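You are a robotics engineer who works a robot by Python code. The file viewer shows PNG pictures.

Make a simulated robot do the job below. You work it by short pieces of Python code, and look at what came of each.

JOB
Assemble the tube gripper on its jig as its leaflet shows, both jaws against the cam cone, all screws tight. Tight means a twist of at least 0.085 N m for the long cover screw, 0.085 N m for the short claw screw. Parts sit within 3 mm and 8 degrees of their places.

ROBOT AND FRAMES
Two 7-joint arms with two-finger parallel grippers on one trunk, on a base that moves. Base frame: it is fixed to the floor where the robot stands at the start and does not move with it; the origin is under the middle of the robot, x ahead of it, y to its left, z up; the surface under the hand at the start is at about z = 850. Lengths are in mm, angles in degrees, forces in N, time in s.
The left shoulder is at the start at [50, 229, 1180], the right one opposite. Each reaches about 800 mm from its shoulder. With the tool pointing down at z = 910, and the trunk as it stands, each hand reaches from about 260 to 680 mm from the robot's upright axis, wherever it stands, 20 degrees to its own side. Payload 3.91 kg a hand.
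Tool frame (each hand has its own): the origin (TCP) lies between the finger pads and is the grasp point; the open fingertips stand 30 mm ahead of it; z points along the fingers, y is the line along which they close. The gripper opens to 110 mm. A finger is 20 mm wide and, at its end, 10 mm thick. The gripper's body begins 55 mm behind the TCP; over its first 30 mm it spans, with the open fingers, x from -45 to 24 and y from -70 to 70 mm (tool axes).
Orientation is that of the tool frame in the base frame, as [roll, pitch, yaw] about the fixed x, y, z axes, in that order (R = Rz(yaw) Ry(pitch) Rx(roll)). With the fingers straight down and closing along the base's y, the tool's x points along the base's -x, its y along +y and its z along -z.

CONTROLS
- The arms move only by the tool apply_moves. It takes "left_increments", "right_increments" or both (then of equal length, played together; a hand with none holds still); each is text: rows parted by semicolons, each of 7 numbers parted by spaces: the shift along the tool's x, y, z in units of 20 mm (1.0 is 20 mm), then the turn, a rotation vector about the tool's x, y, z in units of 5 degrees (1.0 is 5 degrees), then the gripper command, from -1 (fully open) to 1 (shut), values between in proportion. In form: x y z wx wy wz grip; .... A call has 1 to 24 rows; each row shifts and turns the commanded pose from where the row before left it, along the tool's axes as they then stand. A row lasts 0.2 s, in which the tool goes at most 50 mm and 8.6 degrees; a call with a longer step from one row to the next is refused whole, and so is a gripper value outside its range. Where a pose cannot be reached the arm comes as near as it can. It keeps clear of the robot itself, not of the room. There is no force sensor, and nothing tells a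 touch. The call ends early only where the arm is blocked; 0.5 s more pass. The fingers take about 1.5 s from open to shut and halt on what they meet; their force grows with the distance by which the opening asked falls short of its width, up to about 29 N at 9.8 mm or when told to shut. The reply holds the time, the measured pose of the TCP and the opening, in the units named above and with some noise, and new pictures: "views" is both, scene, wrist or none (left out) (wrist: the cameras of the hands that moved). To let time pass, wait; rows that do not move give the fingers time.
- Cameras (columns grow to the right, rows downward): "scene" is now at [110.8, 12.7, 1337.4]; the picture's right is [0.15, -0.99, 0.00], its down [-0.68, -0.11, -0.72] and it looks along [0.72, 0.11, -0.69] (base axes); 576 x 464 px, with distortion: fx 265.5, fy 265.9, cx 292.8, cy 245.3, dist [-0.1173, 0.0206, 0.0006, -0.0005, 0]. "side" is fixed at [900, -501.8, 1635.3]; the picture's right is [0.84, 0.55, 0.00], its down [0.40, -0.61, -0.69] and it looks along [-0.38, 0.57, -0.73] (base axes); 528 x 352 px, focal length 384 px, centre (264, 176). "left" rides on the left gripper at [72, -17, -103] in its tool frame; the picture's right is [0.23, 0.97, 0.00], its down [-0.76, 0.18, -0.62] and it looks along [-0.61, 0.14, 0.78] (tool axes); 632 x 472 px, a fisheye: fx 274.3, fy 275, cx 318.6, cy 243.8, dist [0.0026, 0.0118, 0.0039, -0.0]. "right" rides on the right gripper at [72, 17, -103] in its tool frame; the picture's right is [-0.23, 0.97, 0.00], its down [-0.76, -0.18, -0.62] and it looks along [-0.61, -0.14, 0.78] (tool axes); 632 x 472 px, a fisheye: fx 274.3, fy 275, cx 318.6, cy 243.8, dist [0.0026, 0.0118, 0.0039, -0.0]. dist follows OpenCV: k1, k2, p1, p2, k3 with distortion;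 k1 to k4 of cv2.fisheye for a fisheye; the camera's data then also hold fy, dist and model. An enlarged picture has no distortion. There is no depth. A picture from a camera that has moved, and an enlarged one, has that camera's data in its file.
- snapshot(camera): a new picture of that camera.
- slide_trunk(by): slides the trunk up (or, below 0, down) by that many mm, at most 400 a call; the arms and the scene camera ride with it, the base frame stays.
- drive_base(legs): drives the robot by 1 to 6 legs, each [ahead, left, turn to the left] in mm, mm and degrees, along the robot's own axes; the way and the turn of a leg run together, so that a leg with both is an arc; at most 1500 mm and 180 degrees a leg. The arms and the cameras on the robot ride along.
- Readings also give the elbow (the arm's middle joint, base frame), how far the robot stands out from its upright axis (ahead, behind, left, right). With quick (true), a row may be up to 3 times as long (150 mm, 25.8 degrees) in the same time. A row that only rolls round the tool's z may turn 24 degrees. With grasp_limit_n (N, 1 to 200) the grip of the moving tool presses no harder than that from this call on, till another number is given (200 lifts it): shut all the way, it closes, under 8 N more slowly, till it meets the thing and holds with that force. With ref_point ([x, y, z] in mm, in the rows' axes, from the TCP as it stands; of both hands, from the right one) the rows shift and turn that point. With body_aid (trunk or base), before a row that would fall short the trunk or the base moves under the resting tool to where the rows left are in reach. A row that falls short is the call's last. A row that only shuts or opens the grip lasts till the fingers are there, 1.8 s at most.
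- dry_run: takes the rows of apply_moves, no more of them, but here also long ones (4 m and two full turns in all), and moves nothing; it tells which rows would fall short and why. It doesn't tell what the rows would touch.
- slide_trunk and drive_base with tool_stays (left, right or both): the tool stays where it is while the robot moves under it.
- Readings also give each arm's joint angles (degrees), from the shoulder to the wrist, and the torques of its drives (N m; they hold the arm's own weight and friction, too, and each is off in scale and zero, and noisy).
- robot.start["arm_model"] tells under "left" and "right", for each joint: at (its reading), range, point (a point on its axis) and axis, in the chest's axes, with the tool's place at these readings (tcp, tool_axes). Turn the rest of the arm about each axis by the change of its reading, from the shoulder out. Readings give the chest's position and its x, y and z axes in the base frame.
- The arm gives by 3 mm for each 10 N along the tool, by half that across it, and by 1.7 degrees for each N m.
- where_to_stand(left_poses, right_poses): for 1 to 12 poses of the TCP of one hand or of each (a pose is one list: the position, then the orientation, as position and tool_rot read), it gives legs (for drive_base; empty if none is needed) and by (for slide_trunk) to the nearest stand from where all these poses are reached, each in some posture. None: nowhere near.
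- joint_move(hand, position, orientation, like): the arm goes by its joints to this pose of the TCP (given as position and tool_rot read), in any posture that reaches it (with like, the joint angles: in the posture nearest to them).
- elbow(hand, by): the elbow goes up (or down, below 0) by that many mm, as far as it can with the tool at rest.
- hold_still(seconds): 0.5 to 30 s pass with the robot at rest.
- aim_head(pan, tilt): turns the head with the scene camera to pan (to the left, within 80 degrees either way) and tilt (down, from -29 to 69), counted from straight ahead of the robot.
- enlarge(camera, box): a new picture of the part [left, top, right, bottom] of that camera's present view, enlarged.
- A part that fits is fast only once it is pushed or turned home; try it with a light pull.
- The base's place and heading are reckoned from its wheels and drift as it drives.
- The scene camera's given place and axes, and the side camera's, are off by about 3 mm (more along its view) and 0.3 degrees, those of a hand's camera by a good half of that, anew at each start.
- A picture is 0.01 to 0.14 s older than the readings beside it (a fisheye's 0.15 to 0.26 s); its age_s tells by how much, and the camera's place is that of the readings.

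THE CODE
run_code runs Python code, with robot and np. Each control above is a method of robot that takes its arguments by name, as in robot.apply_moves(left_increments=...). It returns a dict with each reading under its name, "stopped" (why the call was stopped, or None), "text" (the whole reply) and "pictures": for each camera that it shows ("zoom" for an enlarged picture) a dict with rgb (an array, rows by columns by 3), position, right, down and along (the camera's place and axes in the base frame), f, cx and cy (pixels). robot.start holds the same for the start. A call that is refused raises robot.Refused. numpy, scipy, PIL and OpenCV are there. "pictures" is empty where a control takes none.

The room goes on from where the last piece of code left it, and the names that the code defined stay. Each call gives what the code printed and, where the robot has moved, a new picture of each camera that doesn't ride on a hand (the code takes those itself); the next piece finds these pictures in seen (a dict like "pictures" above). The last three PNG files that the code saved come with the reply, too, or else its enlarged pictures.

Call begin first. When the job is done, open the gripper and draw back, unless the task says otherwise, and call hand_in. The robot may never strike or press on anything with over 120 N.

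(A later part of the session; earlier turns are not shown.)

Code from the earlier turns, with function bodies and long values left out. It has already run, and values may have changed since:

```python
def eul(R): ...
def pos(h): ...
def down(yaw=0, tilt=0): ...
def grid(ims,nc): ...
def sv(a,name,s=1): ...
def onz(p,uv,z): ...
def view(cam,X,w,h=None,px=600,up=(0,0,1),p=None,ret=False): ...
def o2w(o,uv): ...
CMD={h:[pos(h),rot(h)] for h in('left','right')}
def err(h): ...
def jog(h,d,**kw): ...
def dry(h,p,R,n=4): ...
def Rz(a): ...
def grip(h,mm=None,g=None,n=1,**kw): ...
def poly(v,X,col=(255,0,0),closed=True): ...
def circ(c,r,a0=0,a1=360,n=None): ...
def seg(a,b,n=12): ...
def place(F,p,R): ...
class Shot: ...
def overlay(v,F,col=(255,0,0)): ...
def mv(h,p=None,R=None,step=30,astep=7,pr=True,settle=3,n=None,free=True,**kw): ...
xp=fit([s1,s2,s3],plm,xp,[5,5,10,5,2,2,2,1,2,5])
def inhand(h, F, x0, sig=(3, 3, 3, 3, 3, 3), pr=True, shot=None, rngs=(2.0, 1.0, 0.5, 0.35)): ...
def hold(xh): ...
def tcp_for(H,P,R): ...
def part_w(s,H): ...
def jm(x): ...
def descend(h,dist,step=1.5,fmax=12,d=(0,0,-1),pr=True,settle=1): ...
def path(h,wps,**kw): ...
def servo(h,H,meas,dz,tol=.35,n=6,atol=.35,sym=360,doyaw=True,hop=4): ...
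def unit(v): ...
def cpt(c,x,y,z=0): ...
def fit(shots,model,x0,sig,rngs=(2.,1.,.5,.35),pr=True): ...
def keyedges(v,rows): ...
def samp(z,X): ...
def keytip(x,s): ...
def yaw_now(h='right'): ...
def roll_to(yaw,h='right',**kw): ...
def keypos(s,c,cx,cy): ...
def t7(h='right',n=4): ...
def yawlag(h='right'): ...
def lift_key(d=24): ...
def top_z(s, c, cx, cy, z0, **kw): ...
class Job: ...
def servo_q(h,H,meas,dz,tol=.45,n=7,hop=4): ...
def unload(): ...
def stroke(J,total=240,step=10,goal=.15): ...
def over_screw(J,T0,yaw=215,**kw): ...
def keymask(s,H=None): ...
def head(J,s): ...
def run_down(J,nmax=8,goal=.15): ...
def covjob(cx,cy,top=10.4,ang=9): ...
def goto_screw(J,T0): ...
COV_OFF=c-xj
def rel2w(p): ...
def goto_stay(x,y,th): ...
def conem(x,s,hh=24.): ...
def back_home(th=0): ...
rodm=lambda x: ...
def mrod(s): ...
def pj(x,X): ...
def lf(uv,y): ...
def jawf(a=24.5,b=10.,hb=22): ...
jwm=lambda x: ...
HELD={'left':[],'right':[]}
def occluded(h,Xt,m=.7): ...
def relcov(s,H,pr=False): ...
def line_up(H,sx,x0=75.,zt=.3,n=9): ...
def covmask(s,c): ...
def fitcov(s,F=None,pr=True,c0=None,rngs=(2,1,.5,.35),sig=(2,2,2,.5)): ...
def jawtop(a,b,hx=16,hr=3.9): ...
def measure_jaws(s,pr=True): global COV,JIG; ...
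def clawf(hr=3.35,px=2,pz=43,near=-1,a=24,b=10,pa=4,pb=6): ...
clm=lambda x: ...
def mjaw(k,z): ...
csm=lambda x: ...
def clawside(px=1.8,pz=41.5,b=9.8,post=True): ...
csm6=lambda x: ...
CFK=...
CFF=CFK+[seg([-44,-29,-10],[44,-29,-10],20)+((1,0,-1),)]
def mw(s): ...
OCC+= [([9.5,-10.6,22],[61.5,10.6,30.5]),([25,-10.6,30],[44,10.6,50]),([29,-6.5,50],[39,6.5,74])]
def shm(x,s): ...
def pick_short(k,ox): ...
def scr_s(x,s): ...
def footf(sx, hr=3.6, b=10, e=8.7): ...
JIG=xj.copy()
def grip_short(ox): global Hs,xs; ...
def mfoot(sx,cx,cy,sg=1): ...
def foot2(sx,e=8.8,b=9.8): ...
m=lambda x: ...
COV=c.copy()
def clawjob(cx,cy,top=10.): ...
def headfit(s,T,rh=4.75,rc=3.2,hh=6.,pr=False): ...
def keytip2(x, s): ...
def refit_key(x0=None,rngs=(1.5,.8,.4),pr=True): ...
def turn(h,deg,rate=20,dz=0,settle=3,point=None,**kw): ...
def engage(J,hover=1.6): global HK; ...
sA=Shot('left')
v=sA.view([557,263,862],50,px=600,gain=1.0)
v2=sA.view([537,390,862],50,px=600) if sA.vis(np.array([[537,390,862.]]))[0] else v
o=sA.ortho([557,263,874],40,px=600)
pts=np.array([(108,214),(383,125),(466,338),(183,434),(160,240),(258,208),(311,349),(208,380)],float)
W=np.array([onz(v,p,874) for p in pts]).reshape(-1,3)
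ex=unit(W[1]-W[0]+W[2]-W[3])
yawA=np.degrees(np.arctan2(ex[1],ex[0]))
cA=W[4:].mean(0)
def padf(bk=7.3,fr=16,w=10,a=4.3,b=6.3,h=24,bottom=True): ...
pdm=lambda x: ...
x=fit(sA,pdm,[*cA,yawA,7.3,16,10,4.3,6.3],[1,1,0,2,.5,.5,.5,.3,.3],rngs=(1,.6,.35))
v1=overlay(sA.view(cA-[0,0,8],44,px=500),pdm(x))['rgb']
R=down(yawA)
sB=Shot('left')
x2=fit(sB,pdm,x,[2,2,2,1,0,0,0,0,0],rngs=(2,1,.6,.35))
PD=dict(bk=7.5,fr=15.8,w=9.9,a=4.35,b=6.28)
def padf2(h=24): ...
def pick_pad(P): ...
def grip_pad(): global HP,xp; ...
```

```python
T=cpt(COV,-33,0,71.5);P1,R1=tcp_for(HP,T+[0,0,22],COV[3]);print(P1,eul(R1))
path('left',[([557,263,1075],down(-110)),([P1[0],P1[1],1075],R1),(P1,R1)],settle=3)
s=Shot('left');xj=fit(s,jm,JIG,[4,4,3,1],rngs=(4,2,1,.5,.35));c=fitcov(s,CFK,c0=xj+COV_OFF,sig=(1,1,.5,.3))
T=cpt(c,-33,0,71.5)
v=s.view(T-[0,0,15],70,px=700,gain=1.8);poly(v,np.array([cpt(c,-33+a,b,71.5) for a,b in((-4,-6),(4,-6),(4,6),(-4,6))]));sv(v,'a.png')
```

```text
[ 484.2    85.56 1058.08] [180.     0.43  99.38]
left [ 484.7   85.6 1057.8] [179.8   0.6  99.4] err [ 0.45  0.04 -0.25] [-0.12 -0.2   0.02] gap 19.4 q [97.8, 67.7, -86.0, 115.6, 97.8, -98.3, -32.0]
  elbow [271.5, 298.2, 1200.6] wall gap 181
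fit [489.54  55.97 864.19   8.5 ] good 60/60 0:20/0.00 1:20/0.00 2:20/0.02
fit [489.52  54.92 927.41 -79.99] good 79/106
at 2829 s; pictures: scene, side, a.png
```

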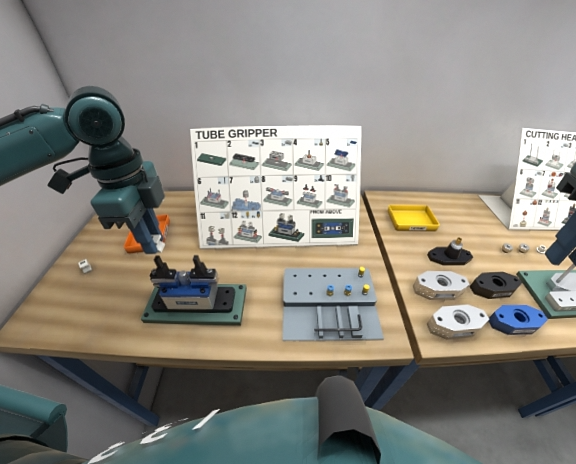

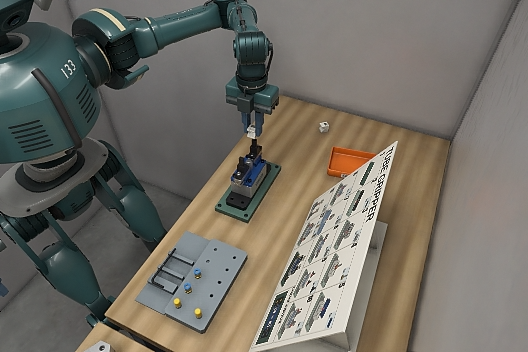

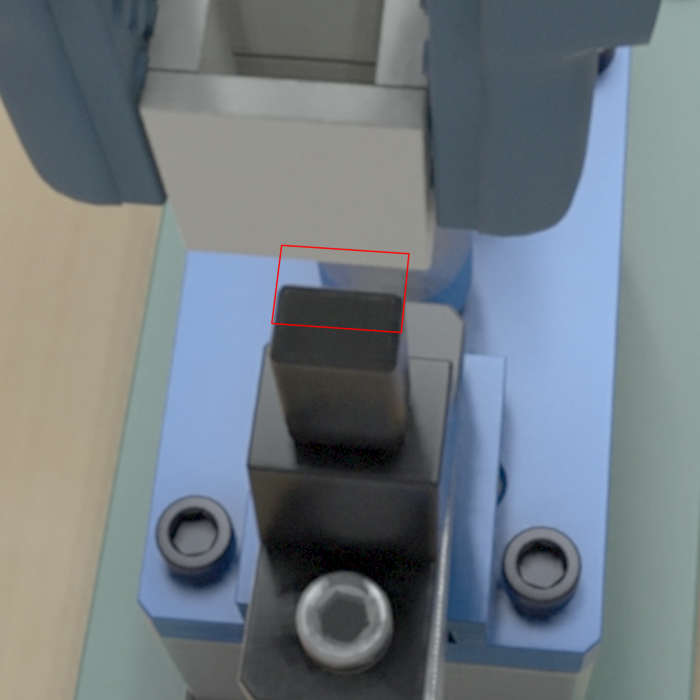

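```python
for nm,uv,z in [('head',(344,620),36.3),('post fl',(280,287),71.5),('post fr',(403,294),71.5),('post nl',(271,360),71.5),('post nr',(397,370),71.5),('post base l',(292,440),49.5),('post base r',(402,448),49.5),('sh l',(248,464),49.5),('sh r',(438,484),49.5),('sh far l',(265,346),49.5),('sh far r',(451,359),49.5),('cov screw',(195,532),6.3),('cov screw',(541,566),6.3)]:
    print(nm,((onz(v,uv,c[2]+z).ravel()-c[:3])@Rz(c[3])).round(1))
print(((s.p['position']-c[:3])@Rz(c[3])).round(1))
v2=view('scene',cpt(c,0,0,40),140,140,700,ret=True);sv(v2,'a.png')
```

```text
head [-55.5  -0.5  36.3]
post fl [-33.3   5.6  71.5]
post fr [-33.2  -5.9  71.5]
post nl [-40.7   5.6  71.5]
post nr [-40.8  -6.   71.5]
post base l [-40.6   5.6  49.5]
post base r [-40.5  -5.7  49.5]
sh l [-43.5   9.8  49.5]
sh r [-44.1  -9.7  49.5]
sh far l [-30.4   9.5  49.5]
sh far r [-30.4  -9.9  49.5]
cov screw [-38.5  21.6   6.3]
cov screw [-39.3 -21.2   6.3]
[-105.   -17.4  234. ]
at 2829 s; pictures: a.png
```

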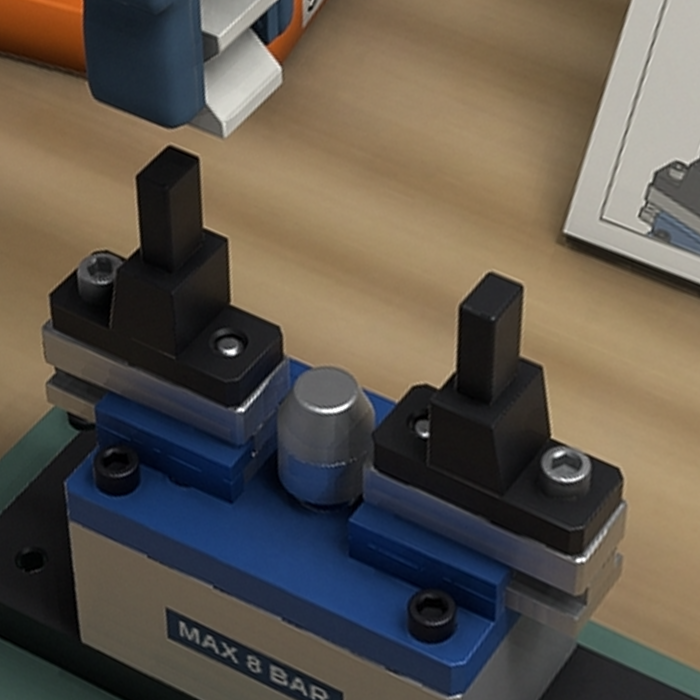

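```python
COV=c.copy();JIG=xj.copy()
def postf(q):
    a,b,sx,sb,hx,hy=q
    F=[seg([a,-4.3,-.2],[a,4.3,-.2],10),seg([a-1,b,-.2],[-a+1,b,-.2],8),seg([-a+1,-b,-.2],[a-1,-b,-.2],8),seg([-a,4.3,-.2],[-a,-4.3,-.2],10)]
    F+=[seg([sx,8,-22.2],[sx,-8,-22.2],10),seg([4,sb,-22.2],[sx+1,sb,-22.2],8),seg([sx+1,-sb,-22.2],[4,-sb,-22.2],8)]
    F+=[circ([hx,hy,-35.2],3.2,n=24),circ([hx,hy,-35.8],4.85,n=24)]
    return F
pm_=lambda x:place(postf(x[4:]),x[:3],x[3])
x=fit(s,pm_,[*cpt(c,-37,-.2,71.5),c[3],3.8,5.85,-6.8,9.8,-18.5,-.3],[1,1,0,.5,.2,.2,.5,.3,.5,.5],rngs=(1,.6,.35));QP=x[4:].copy();POST=x[:4].copy()
v1=overlay(s.view(x[:3]-[0,0,15],50,px=500,gain=2),pm_(x))['rgb']
def mpost(P0):
    def f(s):
        m=lambda x:place(postf(QP),x[:3],x[3]);x=fit(s,m,P0,[2,2,.7,.2],rngs=(2,1,.6,.35),pr=False);f.m=m(x);f.x=x
        print('   post',x.round(2),fit.good,fit.tot);return x[:3],P0[3]
    return f
MP=mpost(POST);servo('left',HP,MP,10,tol=.4,n=4)
sv(grid([v1,overlay(servo.s.view(MP.x[:3]-[0,0,10],50,px=500,gain=2),MP.m)['rgb']],2),'a.png')
```

```text
fit [483.17  91.26 998.91 -80.4    3.91   5.94  -6.54   9.92 -18.05  -0.17] good 82/110 0:10/0.02 1:8/0.03 2:8/0.01 3:10/0.02 4:10/0.02 5:8/0.04 6:8/0.21 7:22/0.19 8:24/0.07
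   post [483.2   91.17 998.63 -80.48] 82 110
  servo [ -1.2    3.67 -12.16] 0.22
   post [482.09  90.93 999.31 -80.34] 48 84
  servo [-0.87  0.05 -0.04] 0.26
   post [482.56  91.23 999.09 -80.37] 56 84
  servo [0.11 0.29 0.28] 0.16
at 2831 s; pictures: scene, side, a.png
```

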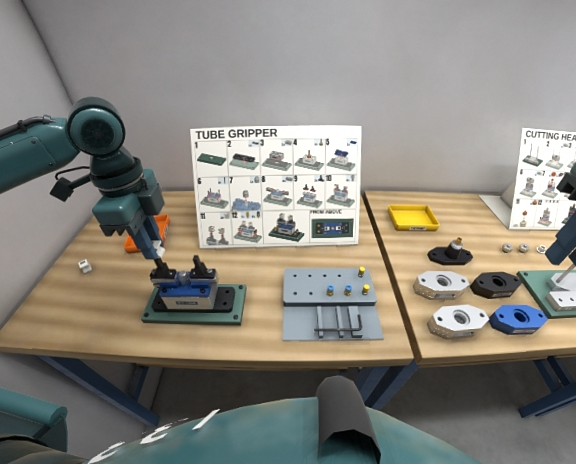

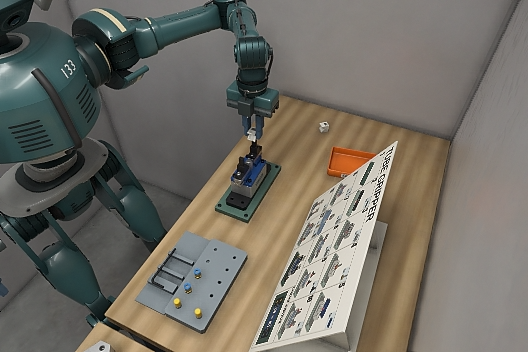

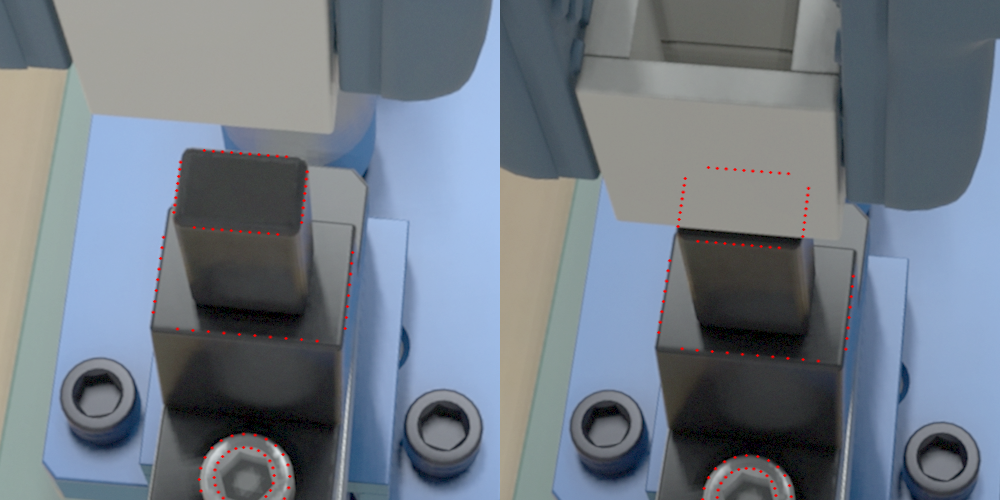

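```python
servo('left',HP,MP,2.5,tol=.35,n=6,hop=3)
d,F=descend('left',10,step=1,fmax=8)
s=Shot('left');T,_=MP(s);print('pad bottom - post top',part_w(s,HP)[0]-T)
sv(grid([overlay(s.view(T-[0,0,5],50,px=500,gain=2),MP.m)['rgb'],view('scene',T,60,60,500,ret=True)['rgb']],2),'a.png')
```

```text
post [482.56  91.22 999.1  -80.37] 58 84
  servo [ 0.11  0.28 -7.22] 0.16
   post [482.17  90.34 999.54 -80.2 ] 50 74
  servo [-0.14 -1.11  0.29] -0.26
   post [482.26  90.78 999.45 -80.3 ] 50 74
  servo [-0.32 -0.23  0.16] 0.28
   post [481.98  90.97 999.36 -80.31] 50 74
  servo [-0.46  0.85  0.25] -0.13
   post [482.11  91.28 999.44 -80.35] 52 74
  servo [0.59 0.92 0.56] -0.17
   post [482.31  90.72 999.5  -80.35] 51 74
  servo [ 0.69 -0.24 -0.25] -0.18
1.0:1,1,2 2.0:0,0,1 3.0:1,-0,0 4.0:1,0,3 5.0:-2,-1,1 6.0:-0,-0,0 7.0:0,0,2 8.0:-1,-0,-1 9.0:1,1,1 10.0:0,-1,-1
  cmd [ 482.33   89.85 1029.06] err [-0.43  0.45  0.54]
   post [481.72  91.39 999.49 -80.35] 43 74
pad bottom - post top [-0.    0.67 -6.65]
at 2843 s; pictures: scene, side, a.png
```

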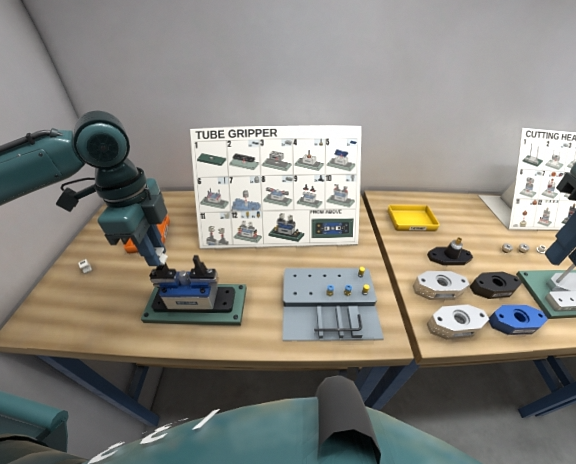

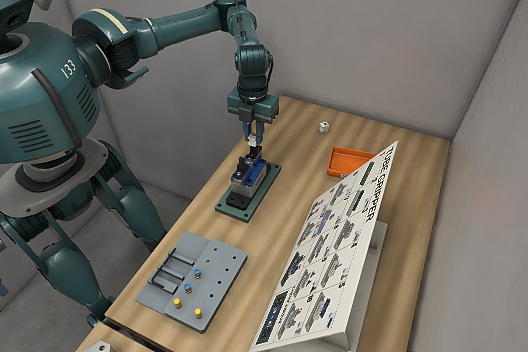

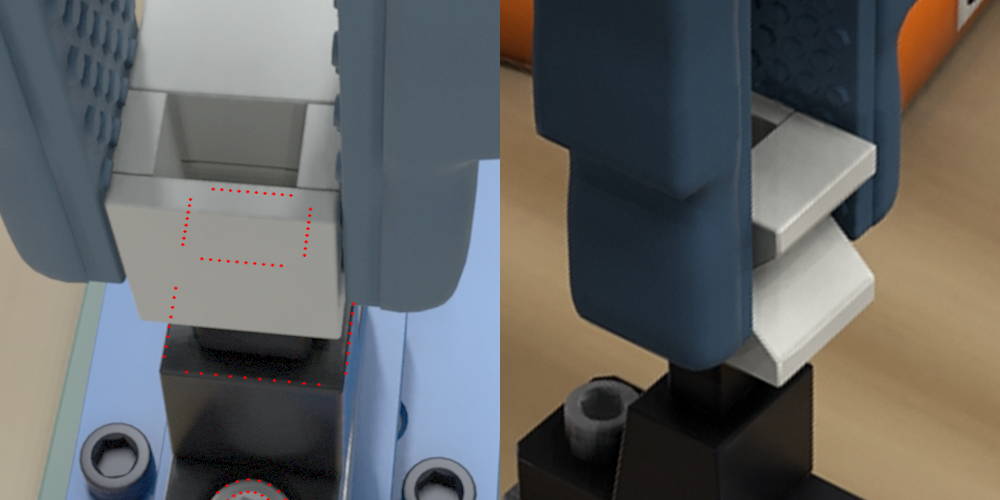

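```python
d,F=descend('left',23,step=1,fmax=18)
s=Shot('left');T,_=MP(s);print('pad bottom - post top',part_w(s,HP)[0]-T)
xp2,s2,m=inhand('left',padf2(),xp,sig=(1,.3,2,1,.01,1.5))
sv(grid([overlay(s.view(T-[0,0,5],50,px=500,gain=2),MP.m)['rgb'],view('scene',T,60,60,500,ret=True)['rgb']],2),'a.png')
```

```text
1.0:0,2,-0 2.0:2,1,1 3.0:1,2,0 4.0:1,1,2 5.0:1,1,1 6.0:1,1,2 7.0:1,2,2 8.0:-1,1,0 9.0:1,1,2 10.0:1,1,1 11.0:-2,0,1 12.0:1,1,0 13.0:-1,0,0 14.0:-0,2,1 15.0:1,2,2 16.0:-0,2,5 17.0:-0,1,7 18.0:-1,2,9 19.0:-4,2,11 20.0:-4,2,13 21.0:-4,2,16 22.0:-5,-0,18 23.0:-4,3,21 CONTACT
  cmd [ 482.33   89.85 1006.06] err [-0.33 -0.95  8.74]
   post [482.4   90.05 999.17 -80.39] 24 48
pad bottom - post top [ -0.12   0.56 -20.94]
fit [ 2.42  0.03 13.19 -0.25 -0.    0.06] good 21/24 0:12/0.05 8:12/0.02
at 2855 s; pictures: scene, side, a.png
```

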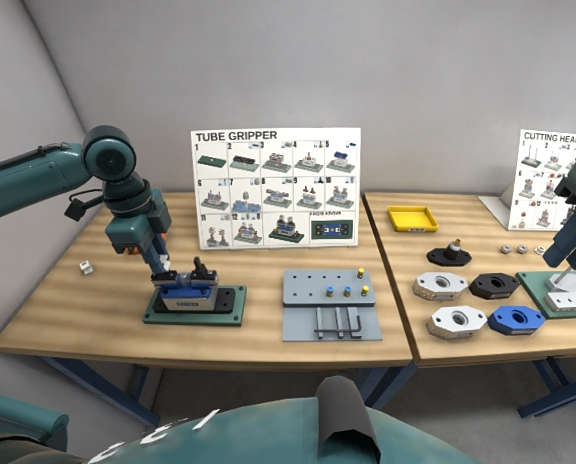

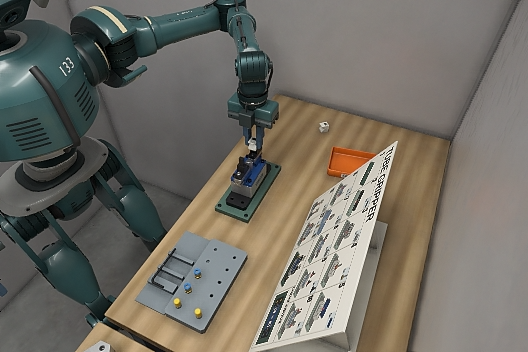

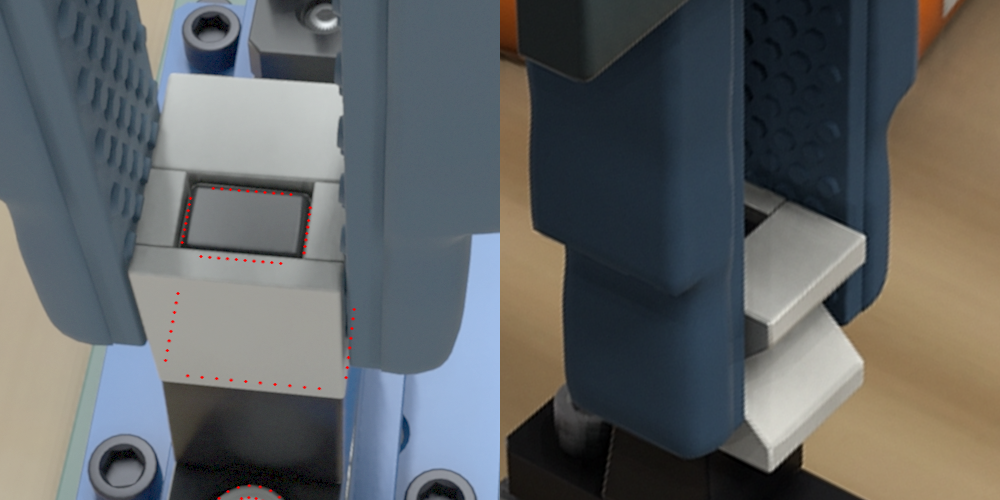

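```python
z0=CMD['left'][0][2]
jog('left',[0,0,7.5],step=3,pr=False,free=False);print(err('left')[0])
d,F=descend('left',5,step=.7,d=(0,0,1),fmax=5,settle=2)
s=Shot('left');T,_=MP(s);print('pad bottom - post top',part_w(s,HP)[0]-T)
sv(grid([overlay(s.view(T-[0,0,5],50,px=500,gain=2),MP.m)['rgb'],view('scene',T-[0,0,12],60,60,500,ret=True)['rgb']],2),'a.png')
```

```text
[-0.43 -0.55  1.34]
0.6:-0,-0,0 1.2:-0,-0,-2 1.9:0,-0,-3 2.5:-0,-0,-5 CONTACT
  cmd [ 482.33   89.85 1016.06] err [-0.43 -0.35 -1.06]
   post [481.96  90.86 999.22 -80.39] 27 48
pad bottom - post top [ -0.1    0.65 -20.88]
at 2859 s; pictures: scene, side, a.png
```

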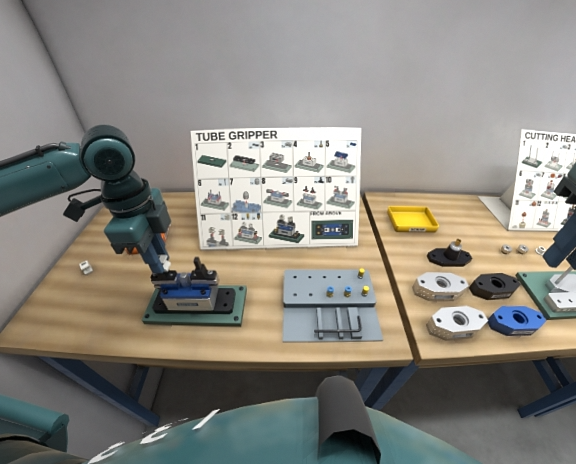

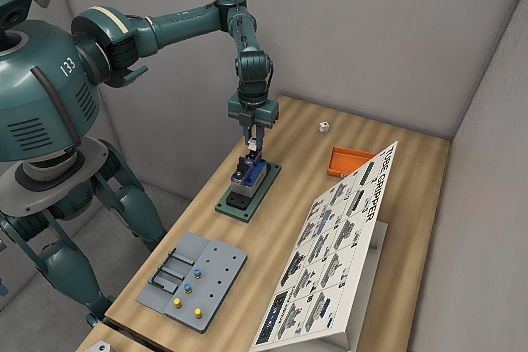

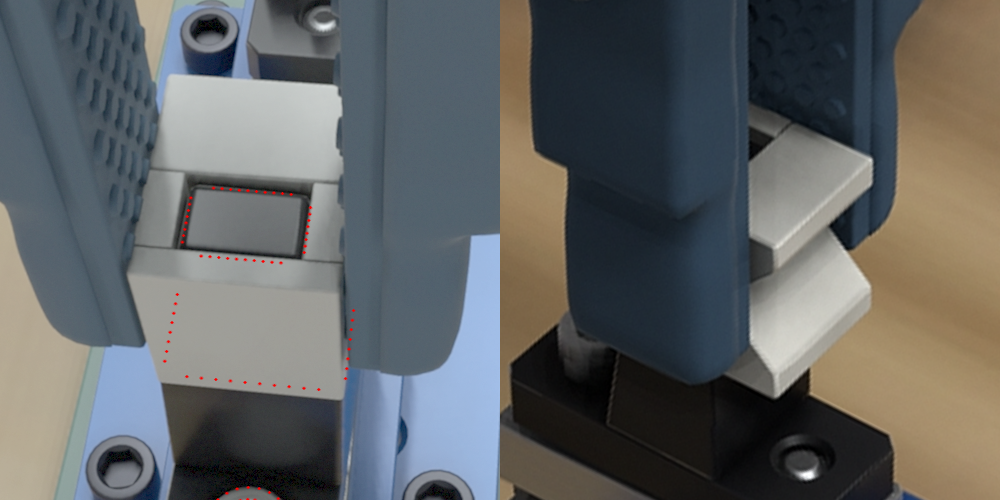

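```python
d,F=descend('left',7.5,step=1.5,fmax=16);jog('left',[0,0,d-1.5],step=3,pr=False,free=False);print(err('left')[0])
grip('left',36,n=2);HELD['left']=[]
jog('left',[0,0,25],step=8,pr=False,free=False,settle=0);jog('left',[0,0,40],pr=False)
s=Shot('left');va=s.view(T-[0,0,15],60,px=400,gain=1.3)['rgb']
OCC.append(([-46,-10.5,49],[-16,10.5,74.5]))
path('left',[([540,250,1070],down(-100)),([537,390,1000],down(-120)),([537,390,950],down(-120))],settle=3)
sA=Shot('left');v=sA.view([537,390,862],60,px=600,gain=1.0);sv(va,'b.png');sv(v,'a.png')
```

```text
1.5:-1,-0,3 3.0:-2,0,6 4.5:-2,1,7 6.0:-1,1,13 7.5:-3,1,16
  cmd [ 482.33   89.85 1008.56] err [-0.43 -1.05  6.24]
[-0.43 -0.85  0.34]
left [537.7 390.6 949.3] [-179.9    0.1   60. ] err [ 0.63  0.54 -0.63] [-0.03  0.12 -0.  ] gap 35.5 q [79.8, 72.4, -83.3, 59.8, 88.8, -85.9, -132.4]
  elbow [246.0, 304.3, 1160.1] wall gap 172
at 2872 s; pictures: scene, side, b.png, a.png
```

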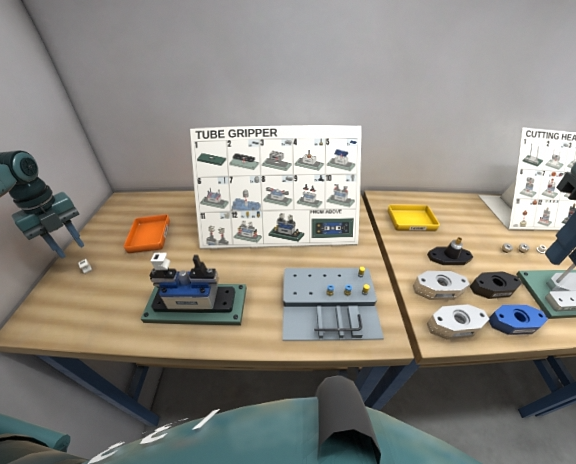

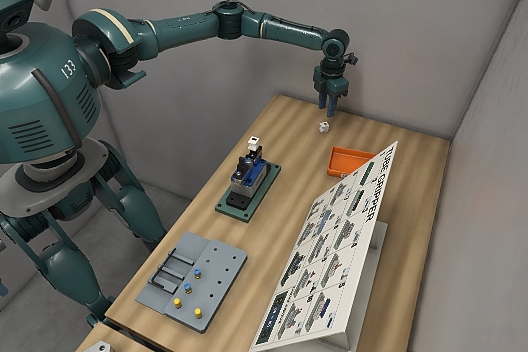

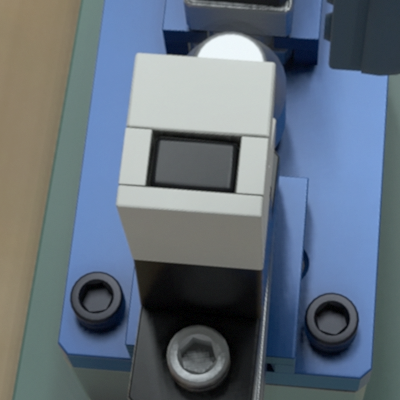

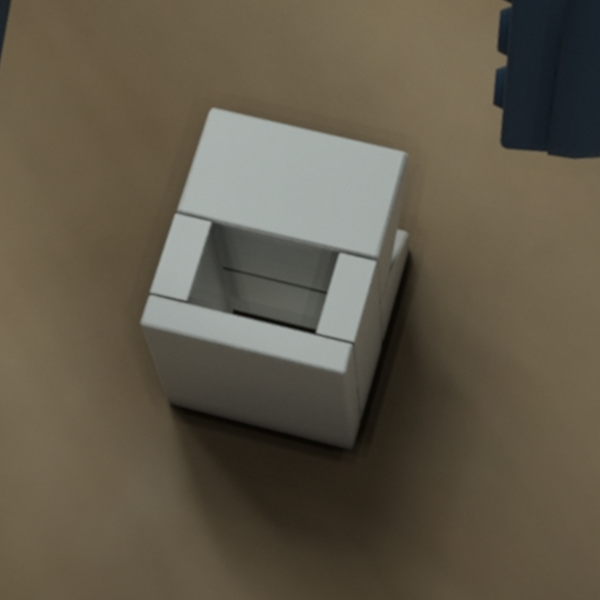

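```python
W=np.array([onz(v,p,874) for p in [(142,322),(211,108),(407,152),(346,373),(188,301),(213,222),(339,253),(316,332)]]).reshape(-1,3)
ex=unit(W[1]-W[0]+W[2]-W[3]);yw=np.degrees(np.arctan2(ex[1],ex[0]));cB=W[4:].mean(0);print(cB,yw)
x=fit(sA,lambda x:place(padf(**PD),x[:3],x[3]),[*cB,yw],[1,1,0,2],rngs=(1,.6,.35));assert fit.good>55
pick_pad(x);grip_pad();sv(grid([pick_pad.v,grip_pad.v],2),'a.png',1.3)
```

```text
[540.42 390.97 874.  ] -128.99891540851002
fit [ 540.43  390.81  874.   -129.06] good 76/76 0:12/0.01 1:12/0.02 2:12/0.04 3:12/0.05 4:8/0.08 5:8/0.04 6:6/0.02 7:6/0.02
fit [ 541.16  391.41  874.14 -128.97] good 68/76 0:12/0.03 1:12/0.02 2:12/0.04 3:12/0.07 4:8/0.16 5:8/0.07 6:6/0.04 7:6/0.05
5.5:1,1,-1 11.0:-0,-0,0 16.5:2,1,-1 22.0:2,1,-0
  cmd [538.9 389.2 885.9] err [ 0.1 -0.2  0.2]
gap 19.5
3.0:1,1,-0 6.0:-0,-0,0
  cmd [538.9 389.2 891.9] err [ 0.9 -0.4 -0.4]
fit [ 3.59  0.06 12.61  0.2  -0.    0.35] good 41/52 0:12/0.04 1:11/0.00 4:8/0.28 5:8/0.02 6:6/0.02 7:6/0.01
fit [ 3.76  0.02 12.31  0.22 -0.    0.69] good 53/64 0:12/0.04 1:11/0.01 4:8/0.29 5:8/0.02 6:6/0.04 7:6/0.03 8:12/0.02
hole bottom in tool [ 4.05  0.02 36.31] 
 [[-1.    0.   -0.01]
 [ 0.    1.    0.  ]
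 [ 0.01 -0.   -1.  ]]
at 2881 s; pictures: scene, side, a.png
```

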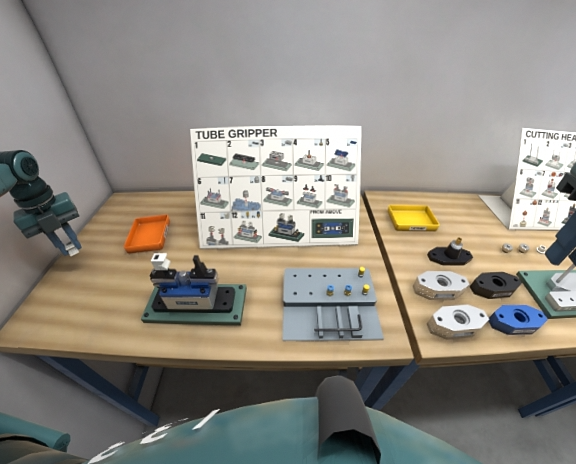

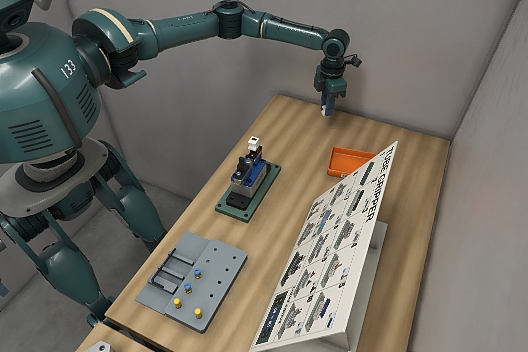

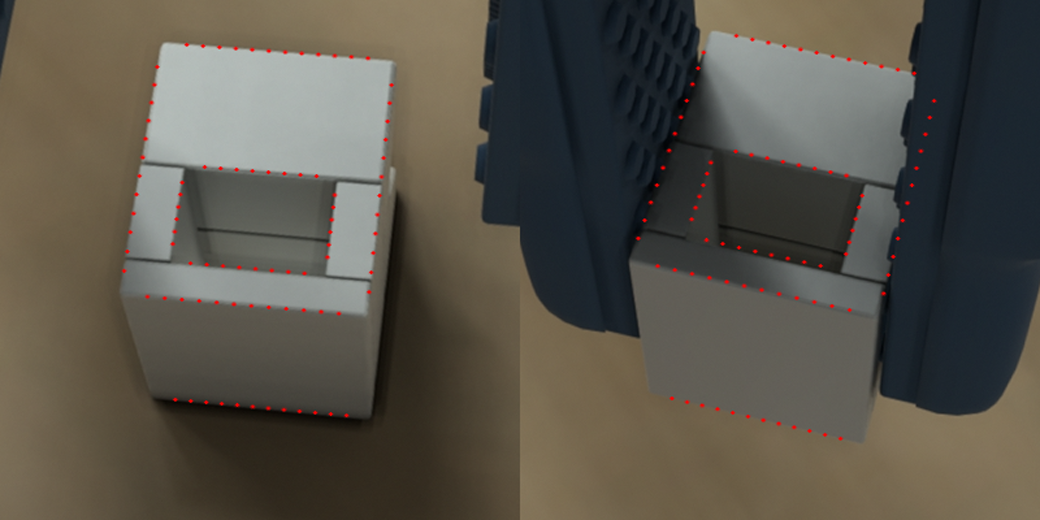

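```python
T=cpt(COV,36,0,71.5);P1,R1=tcp_for(HP,T+[0,0,22],-80.5+180);print(P1,eul(R1))
path('left',[([540,380,1070],down(-100)),([520,180,1085],down(-20)),([P1[0],P1[1],1085],down(50))],settle=0)
r=dry('left',P1+[0,0,25],R1,n=8)
```

```text
[ 495.22   23.04 1057.26] [180.     0.69 -80.72]
left [ 494.4   22.8 1083.3] [ 179.8    0.  -130.3] err [-0.82 -0.24 -1.7 ] [ 0.13  0.15 -0.3 ] gap 19.5 q [89.2, 54.9, -72.4, 113.5, 96.5, -105.9, 109.3]
  elbow [332.4, 260.2, 1191.3] wall gap 227
every row is in reach
at 2888 s; pictures: scene, side
```

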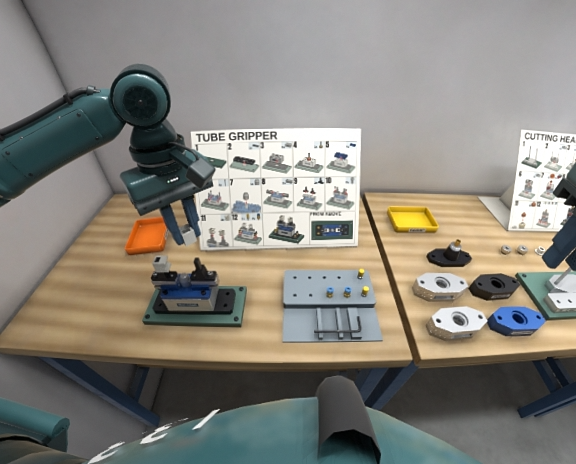

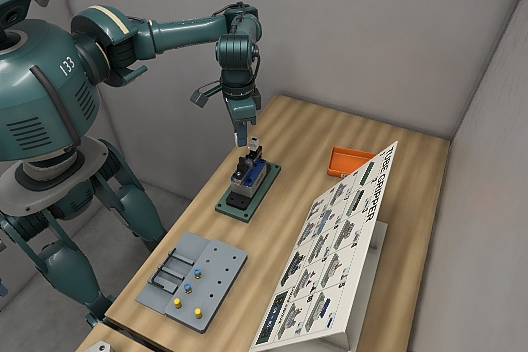

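```python
path('left',[(P1+[0,0,25],R1),(P1,R1)],settle=3)
s=Shot('left');best_=None
for dx in(33,35,37,39):
    x=fit(s,lambda x:place(postf(QP),x[:3],x[3]),[*cpt(COV,dx,-.3,72),99.5],[2,2,.7,.5],rngs=(2,1,.6,.35),pr=False);print(dx,x.round(2),fit.good)
    if best_ is None or fit.good>best_[0]: best_=(fit.good,x)
POST2=best_[1];print((POST2[:3]-COV[:3])@Rz(COV[3]))
sv(overlay(s.view(POST2[:3]-[0,0,15],60,px=700,gain=1.8),place(postf(QP),POST2[:3],POST2[3])),'a.png')
```

```text
left [ 495.7   22.9 1058.1] [-179.9    0.6  -80.8] err [ 0.44 -0.13  0.75] [-0.06 -0.1  -0.07] gap 19.5 q [91.7, 56.1, -78.7, 114.5, 95.9, -101.6, 158.4]
  elbow [327.6, 264.0, 1186.5] wall gap 223
33 [494.29  20.43 998.78  98.56] 63
35 [494.3   20.4  998.86  98.49] 63
37 [494.31  20.39 998.87  98.5 ] 62
39 [494.74  17.85 998.93  99.45] 41
[34.8  -1.3  71.37]
at 2891 s; pictures: scene, side, a.png
```

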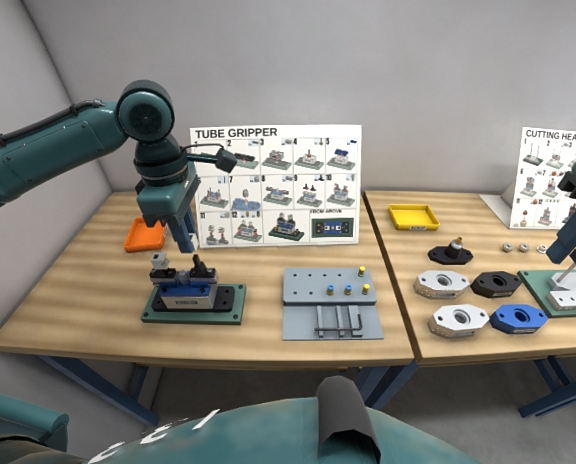

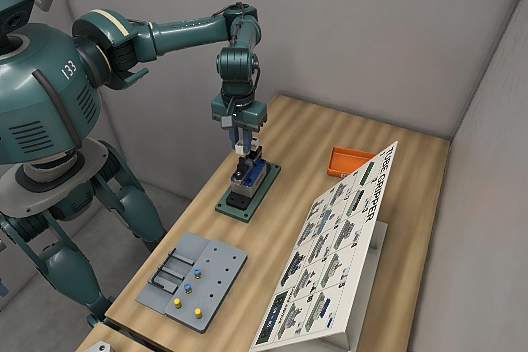

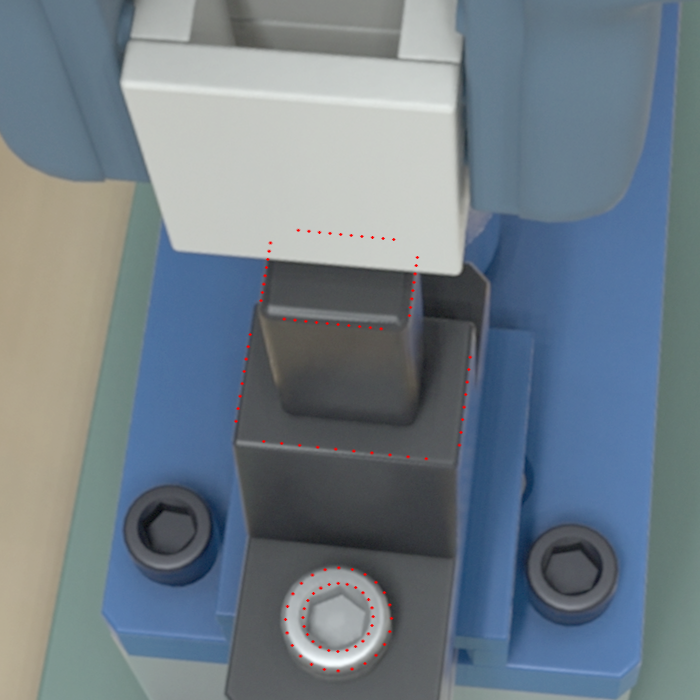

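```python
POST2[3]=98.8;MP=mpost(POST2)
servo('left',HP,MP,10,tol=.6,n=3,atol=.5)
servo('left',HP,MP,2.5,tol=.45,n=6,hop=3,atol=.6)
d,F=descend('left',10,step=1,fmax=8)
s=Shot('left');T,_=MP(s);print('pad bottom - post top',part_w(s,HP)[0]-T)
sv(grid([overlay(s.view(T-[0,0,5],50,px=500,gain=1.4),MP.m)['rgb'],view('scene',T,60,60,500,ret=True)['rgb']],2),'a.png')
```

```text
post [494.23  20.46 998.61  98.63] 67 100
  servo [ -1.18   1.3  -12.32] -0.67
   post [493.94  20.65 999.49  98.61] 62 84
  servo [-0.63  0.52  0.91] -0.11
   post [493.95  21.47 999.25  98.64] 53 84
  servo [0.44 0.52 0.63] -0.12
   post [493.95  21.47 999.26  98.64] 53 84
  servo [ 0.44  0.52 -6.87] -0.12
   post [493.6   21.32 997.97  98.62] 42 74
  servo [-0.78  0.26 -1.72] -0.23
   post [494.13  21.32 998.49  98.61] 51 74
  servo [0.46 0.13 0.45] -0.15
   post [494.21  21.11 998.5   98.6 ] 51 74
  servo [ 0.59 -0.59  0.43] -0.16
   post [493.78  21.37 997.96  98.63] 42 74
  servo [-0.67  0.16  0.07] -0.15
   post [493.98  21.47 998.73  98.63] 46 74
  servo [0.29 0.17 0.63] -0.15
1.0:-0,1,3 2.0:1,1,-1 3.0:-0,1,-1 4.0:0,-0,1 5.0:2,1,0 6.0:-0,1,-1 7.0:1,2,-0 8.0:-1,1,-0 9.0:2,2,1 10.0:1,1,-2
  cmd [ 493.61   25.26 1027.07] err [-0.91 -0.56  0.33]
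   post [493.27  22.37 998.86  98.72] 42 74
pad bottom - post top [-0.01 -0.92 -7.92]
at 2906 s; pictures: scene, side, a.png
```

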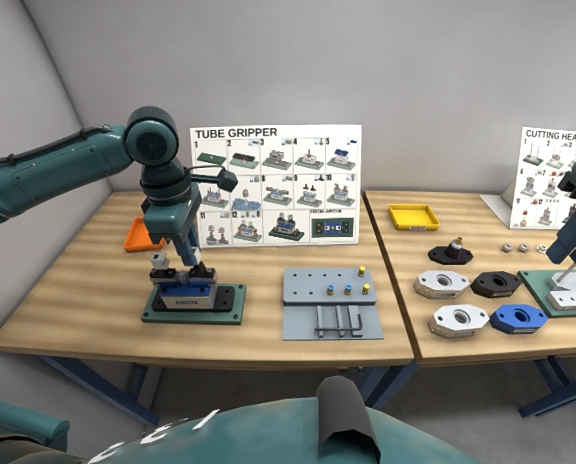

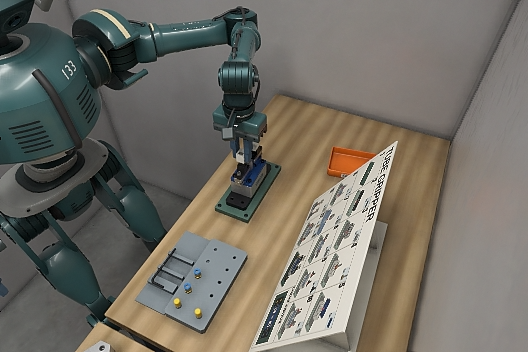

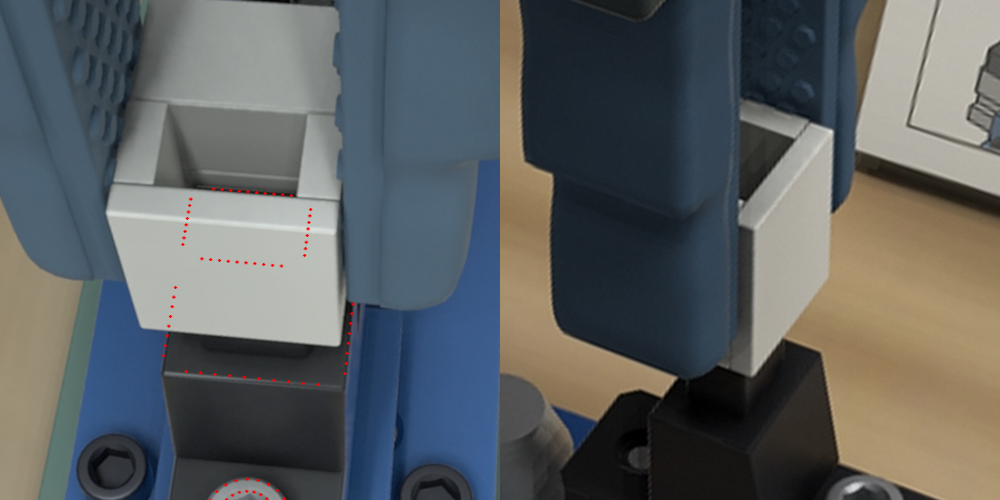

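```python
d,F=descend('left',24,step=1,fmax=19)
s=Shot('left');T,_=MP(s);print('pad bottom - post top',part_w(s,HP)[0]-T)
e=err('left')[0][2];jog('left',[0,0,e-1],step=3,pr=False,free=False);print(err('left')[0])
d,F=descend('left',5,step=.7,d=(0,0,1),fmax=5.5,settle=2)
s=Shot('left');T,_=MP(s);print('pad bottom - post top',part_w(s,HP)[0]-T)
sv(grid([overlay(s.view(T-[0,0,5],50,px=500,gain=1.4),MP.m)['rgb'],view('scene',T-[0,0,12],60,60,500,ret=True)['rgb']],2),'a.png')
```

```text
1.0:-3,-0,4 2.0:1,-0,2 3.0:-0,0,2 4.0:-1,1,2 5.0:-1,-1,1 6.0:-1,-1,2 7.0:-1,-1,2 8.0:-0,-1,0 9.0:-2,-1,-0 10.0:0,-0,0 11.0:-0,-1,0 12.0:-1,-0,3 13.0:-1,-1,4 14.0:-2,1,5 15.0:-1,1,9 16.0:-2,1,10 17.0:-1,1,12 18.0:-1,2,13 19.0:-2,2,16 20.0:-1,2,19 21.0:-3,1,19 22.0:-5,2,22 CONTACT
  cmd [ 493.61   25.26 1005.07] err [-0.01  0.64 10.53]
   post [494.05  21.64 999.12  98.79] 29 66
pad bottom - post top [ -1.02  -0.08 -20.47]
[-1.11 -0.36  0.6 ]
0.6:-1,0,-2 1.2:0,-0,-5 1.9:-1,-1,-6 CONTACT
  cmd [ 493.61   25.26 1016.47] err [-1.11 -0.46 -1.17]
   post [493.87  20.65 998.94  98.79] 29 66
pad bottom - post top [ -1.06  -0.16 -20.23]
at 2921 s; pictures: scene, side, a.png
```

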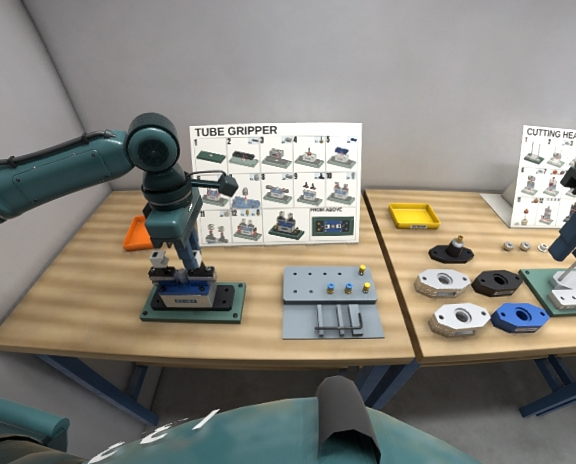

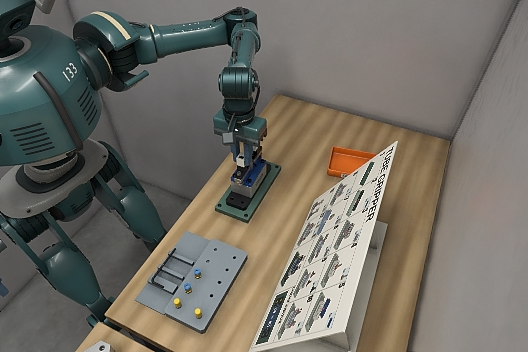

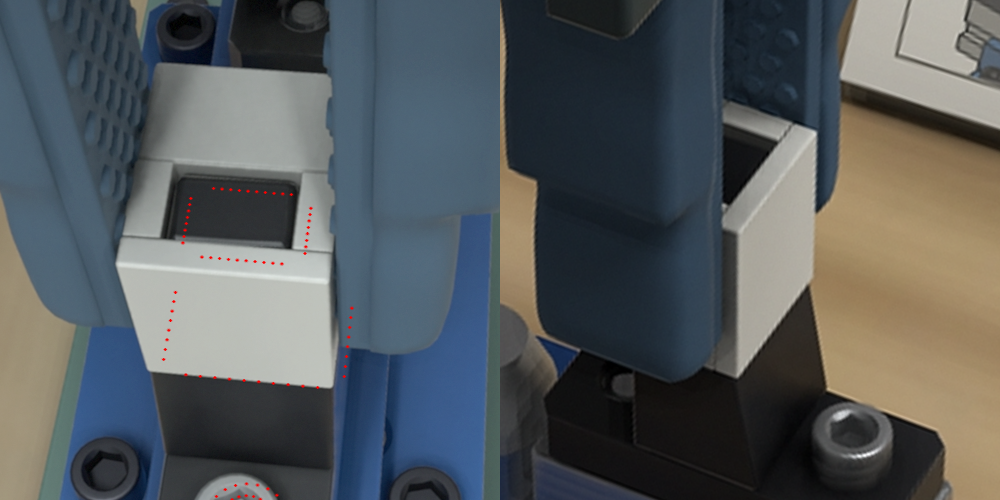

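```python
d,F=descend('left',9,step=1.5,fmax=17);jog('left',[0,0,err('left')[0][2]-.3],step=3,pr=False,free=False);print(err('left')[0])
grip('left',36,n=2);HELD['left']=[]
jog('left',[0,0,25],step=8,pr=False,free=False,settle=0);jog('left',[0,0,50],pr=False,settle=0)
OCC.append(([16,-10.5,49],[44,10.5,74.5]))
grip('left',90,n=0);mv('left',[470,52,1075],down(9),settle=4)
s=Shot('left');sv(s.view(cpt(COV,0,0,40),150,px=800,gain=1.3),'a.png')
print(down(-81,20)[:,2],down(99,20)[:,2])
sv(view('scene',cpt(COV,0,0,35),150,150,700,ret=True),'b.png')
```

```text
1.5:-1,-1,3 3.0:-0,1,8 4.5:-3,1,10 6.0:-1,2,14 7.5:-3,2,15 9.0:-2,2,18 CONTACT
  cmd [ 493.61   25.26 1007.47] err [-1.01  1.04  6.23]
[-1.01  0.94  0.3 ]
left [ 468.9   52.  1075.3] [-180.     0.1 -171.2] err [-1.1 -0.   0.3] [ 0.02 -0.1  -0.2 ] gap 89.9 q [90.9, 63.2, -74.6, 119.1, 98.4, -104.0, 65.9]
[-0.05  0.34 -0.94] [ 0.05 -0.34 -0.94]
at 2933 s; pictures: scene, side, a.png, b.png
```

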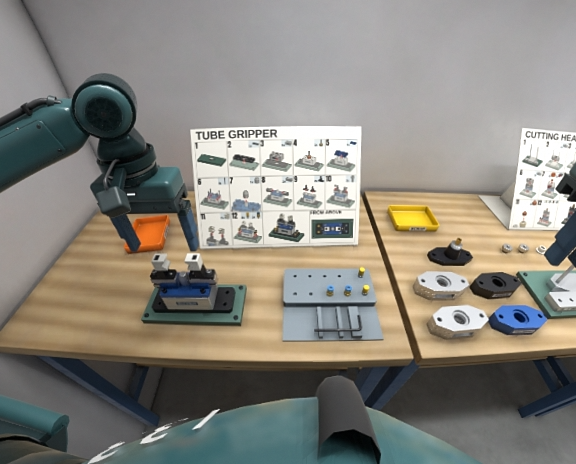

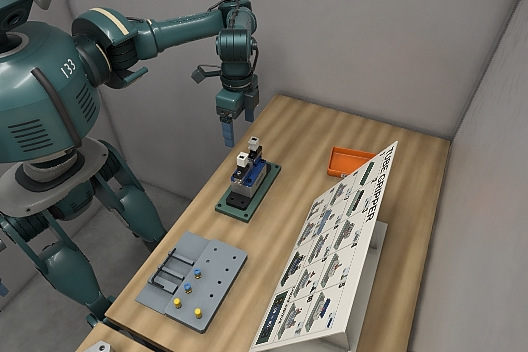

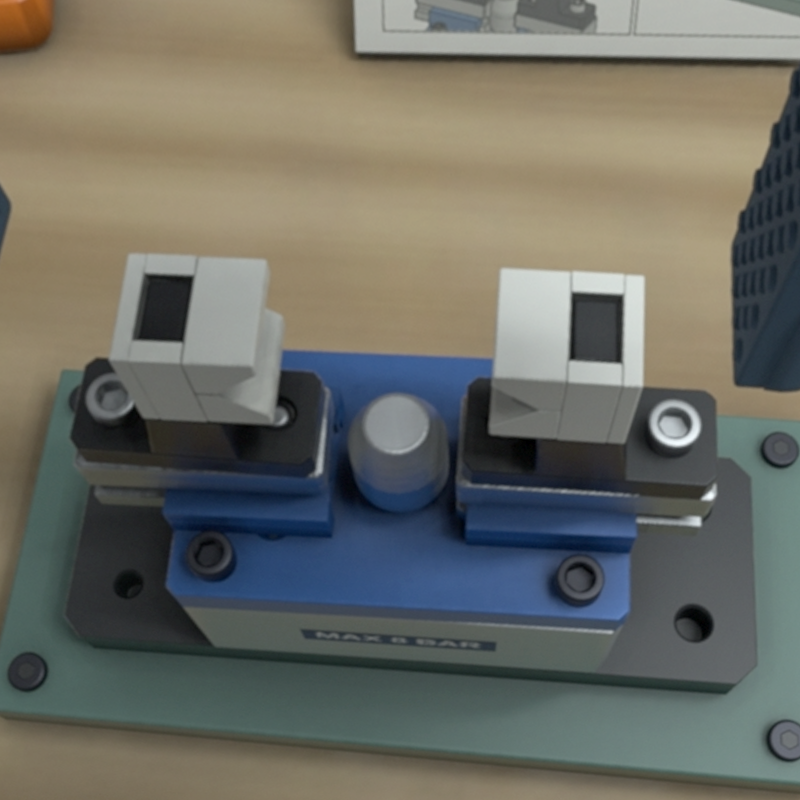

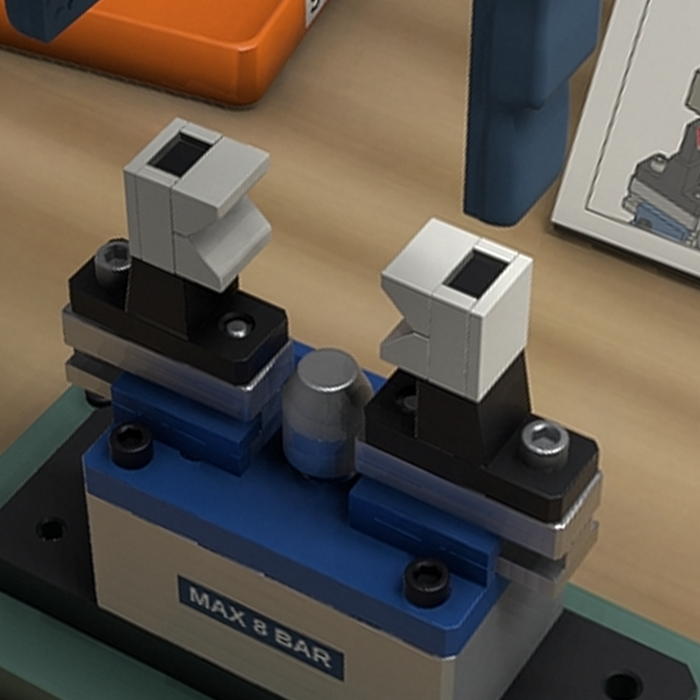

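```python
c=fitcov(s,CFF,rngs=(1.8,1,.6,.35));COV=c.copy();COV[3]=-80.6
grip('left',g=1,n=0)
R=down(-80.6)
path('left',[(cpt(COV,-84,0,135),R),(cpt(COV,-84,0,70),R)],settle=2)
d,F=descend('left',24,step=6,fmax=6)
ex=Rz(COV[3])[:,0]
s=Shot('left');va=s.view(cpt(COV,-60,0,15),70,px=500,gain=1.3)['rgb']
d,F=descend('left',7,step=3.5,d=ex,fmax=6)
d,F=descend('left',13,step=.8,d=ex,fmax=6);print('finger edge in cover',(pos('left')-COV[:3])@Rz(COV[3])+[10,0,-30])
sv(grid([va,view('scene',cpt(COV,-25,0,20),90,90,500,ret=True)['rgb']],2),'a.png')
```

```text
fit [488.56  55.73 929.19 -79.95] good 109/134 
left [475.7 138.3 998.6] [-179.8   -0.1   99.4] err [ 0.86 -0.31 -0.59] [0.07 0.21 0.  ] gap 0.0 q [79.5, 75.9, -76.8, 115.6, 89.1, -94.0, -41.0]
  elbow [232.4, 315.8, 1167.8] wall gap 158
6.0:-1,-1,2 12.0:-2,-1,3 18.0:-1,-0,2 24.0:0,-0,2
  cmd [474.84 138.61 975.19] err [-0.84  0.39  0.41]
3.5:-1,0,-2 7.0:-1,0,-2
  cmd [475.98 131.7  975.19] err [ 1.02 -1.2   0.11]
0.8:-0,-1,1 1.5:0,0,-0 2.3:1,0,-1 3.1:-1,-1,1 3.8:-1,0,-0 4.6:-2,-1,1 5.4:1,1,1 6.1:-0,1,-2 6.9:1,-0,-2 7.6:-0,-1,-1 8.4:-0,2,-1 9.2:0,2,1 9.9:-1,5,0 10.7:-2,4,2 11.5:-1,7,2 CONTACT
  cmd [477.85 120.38 975.19] err [-0.15  2.12 -0.39]
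finger edge in cover [-57.64   0.19  15.61]
at 2950 s; pictures: scene, side, a.png
```

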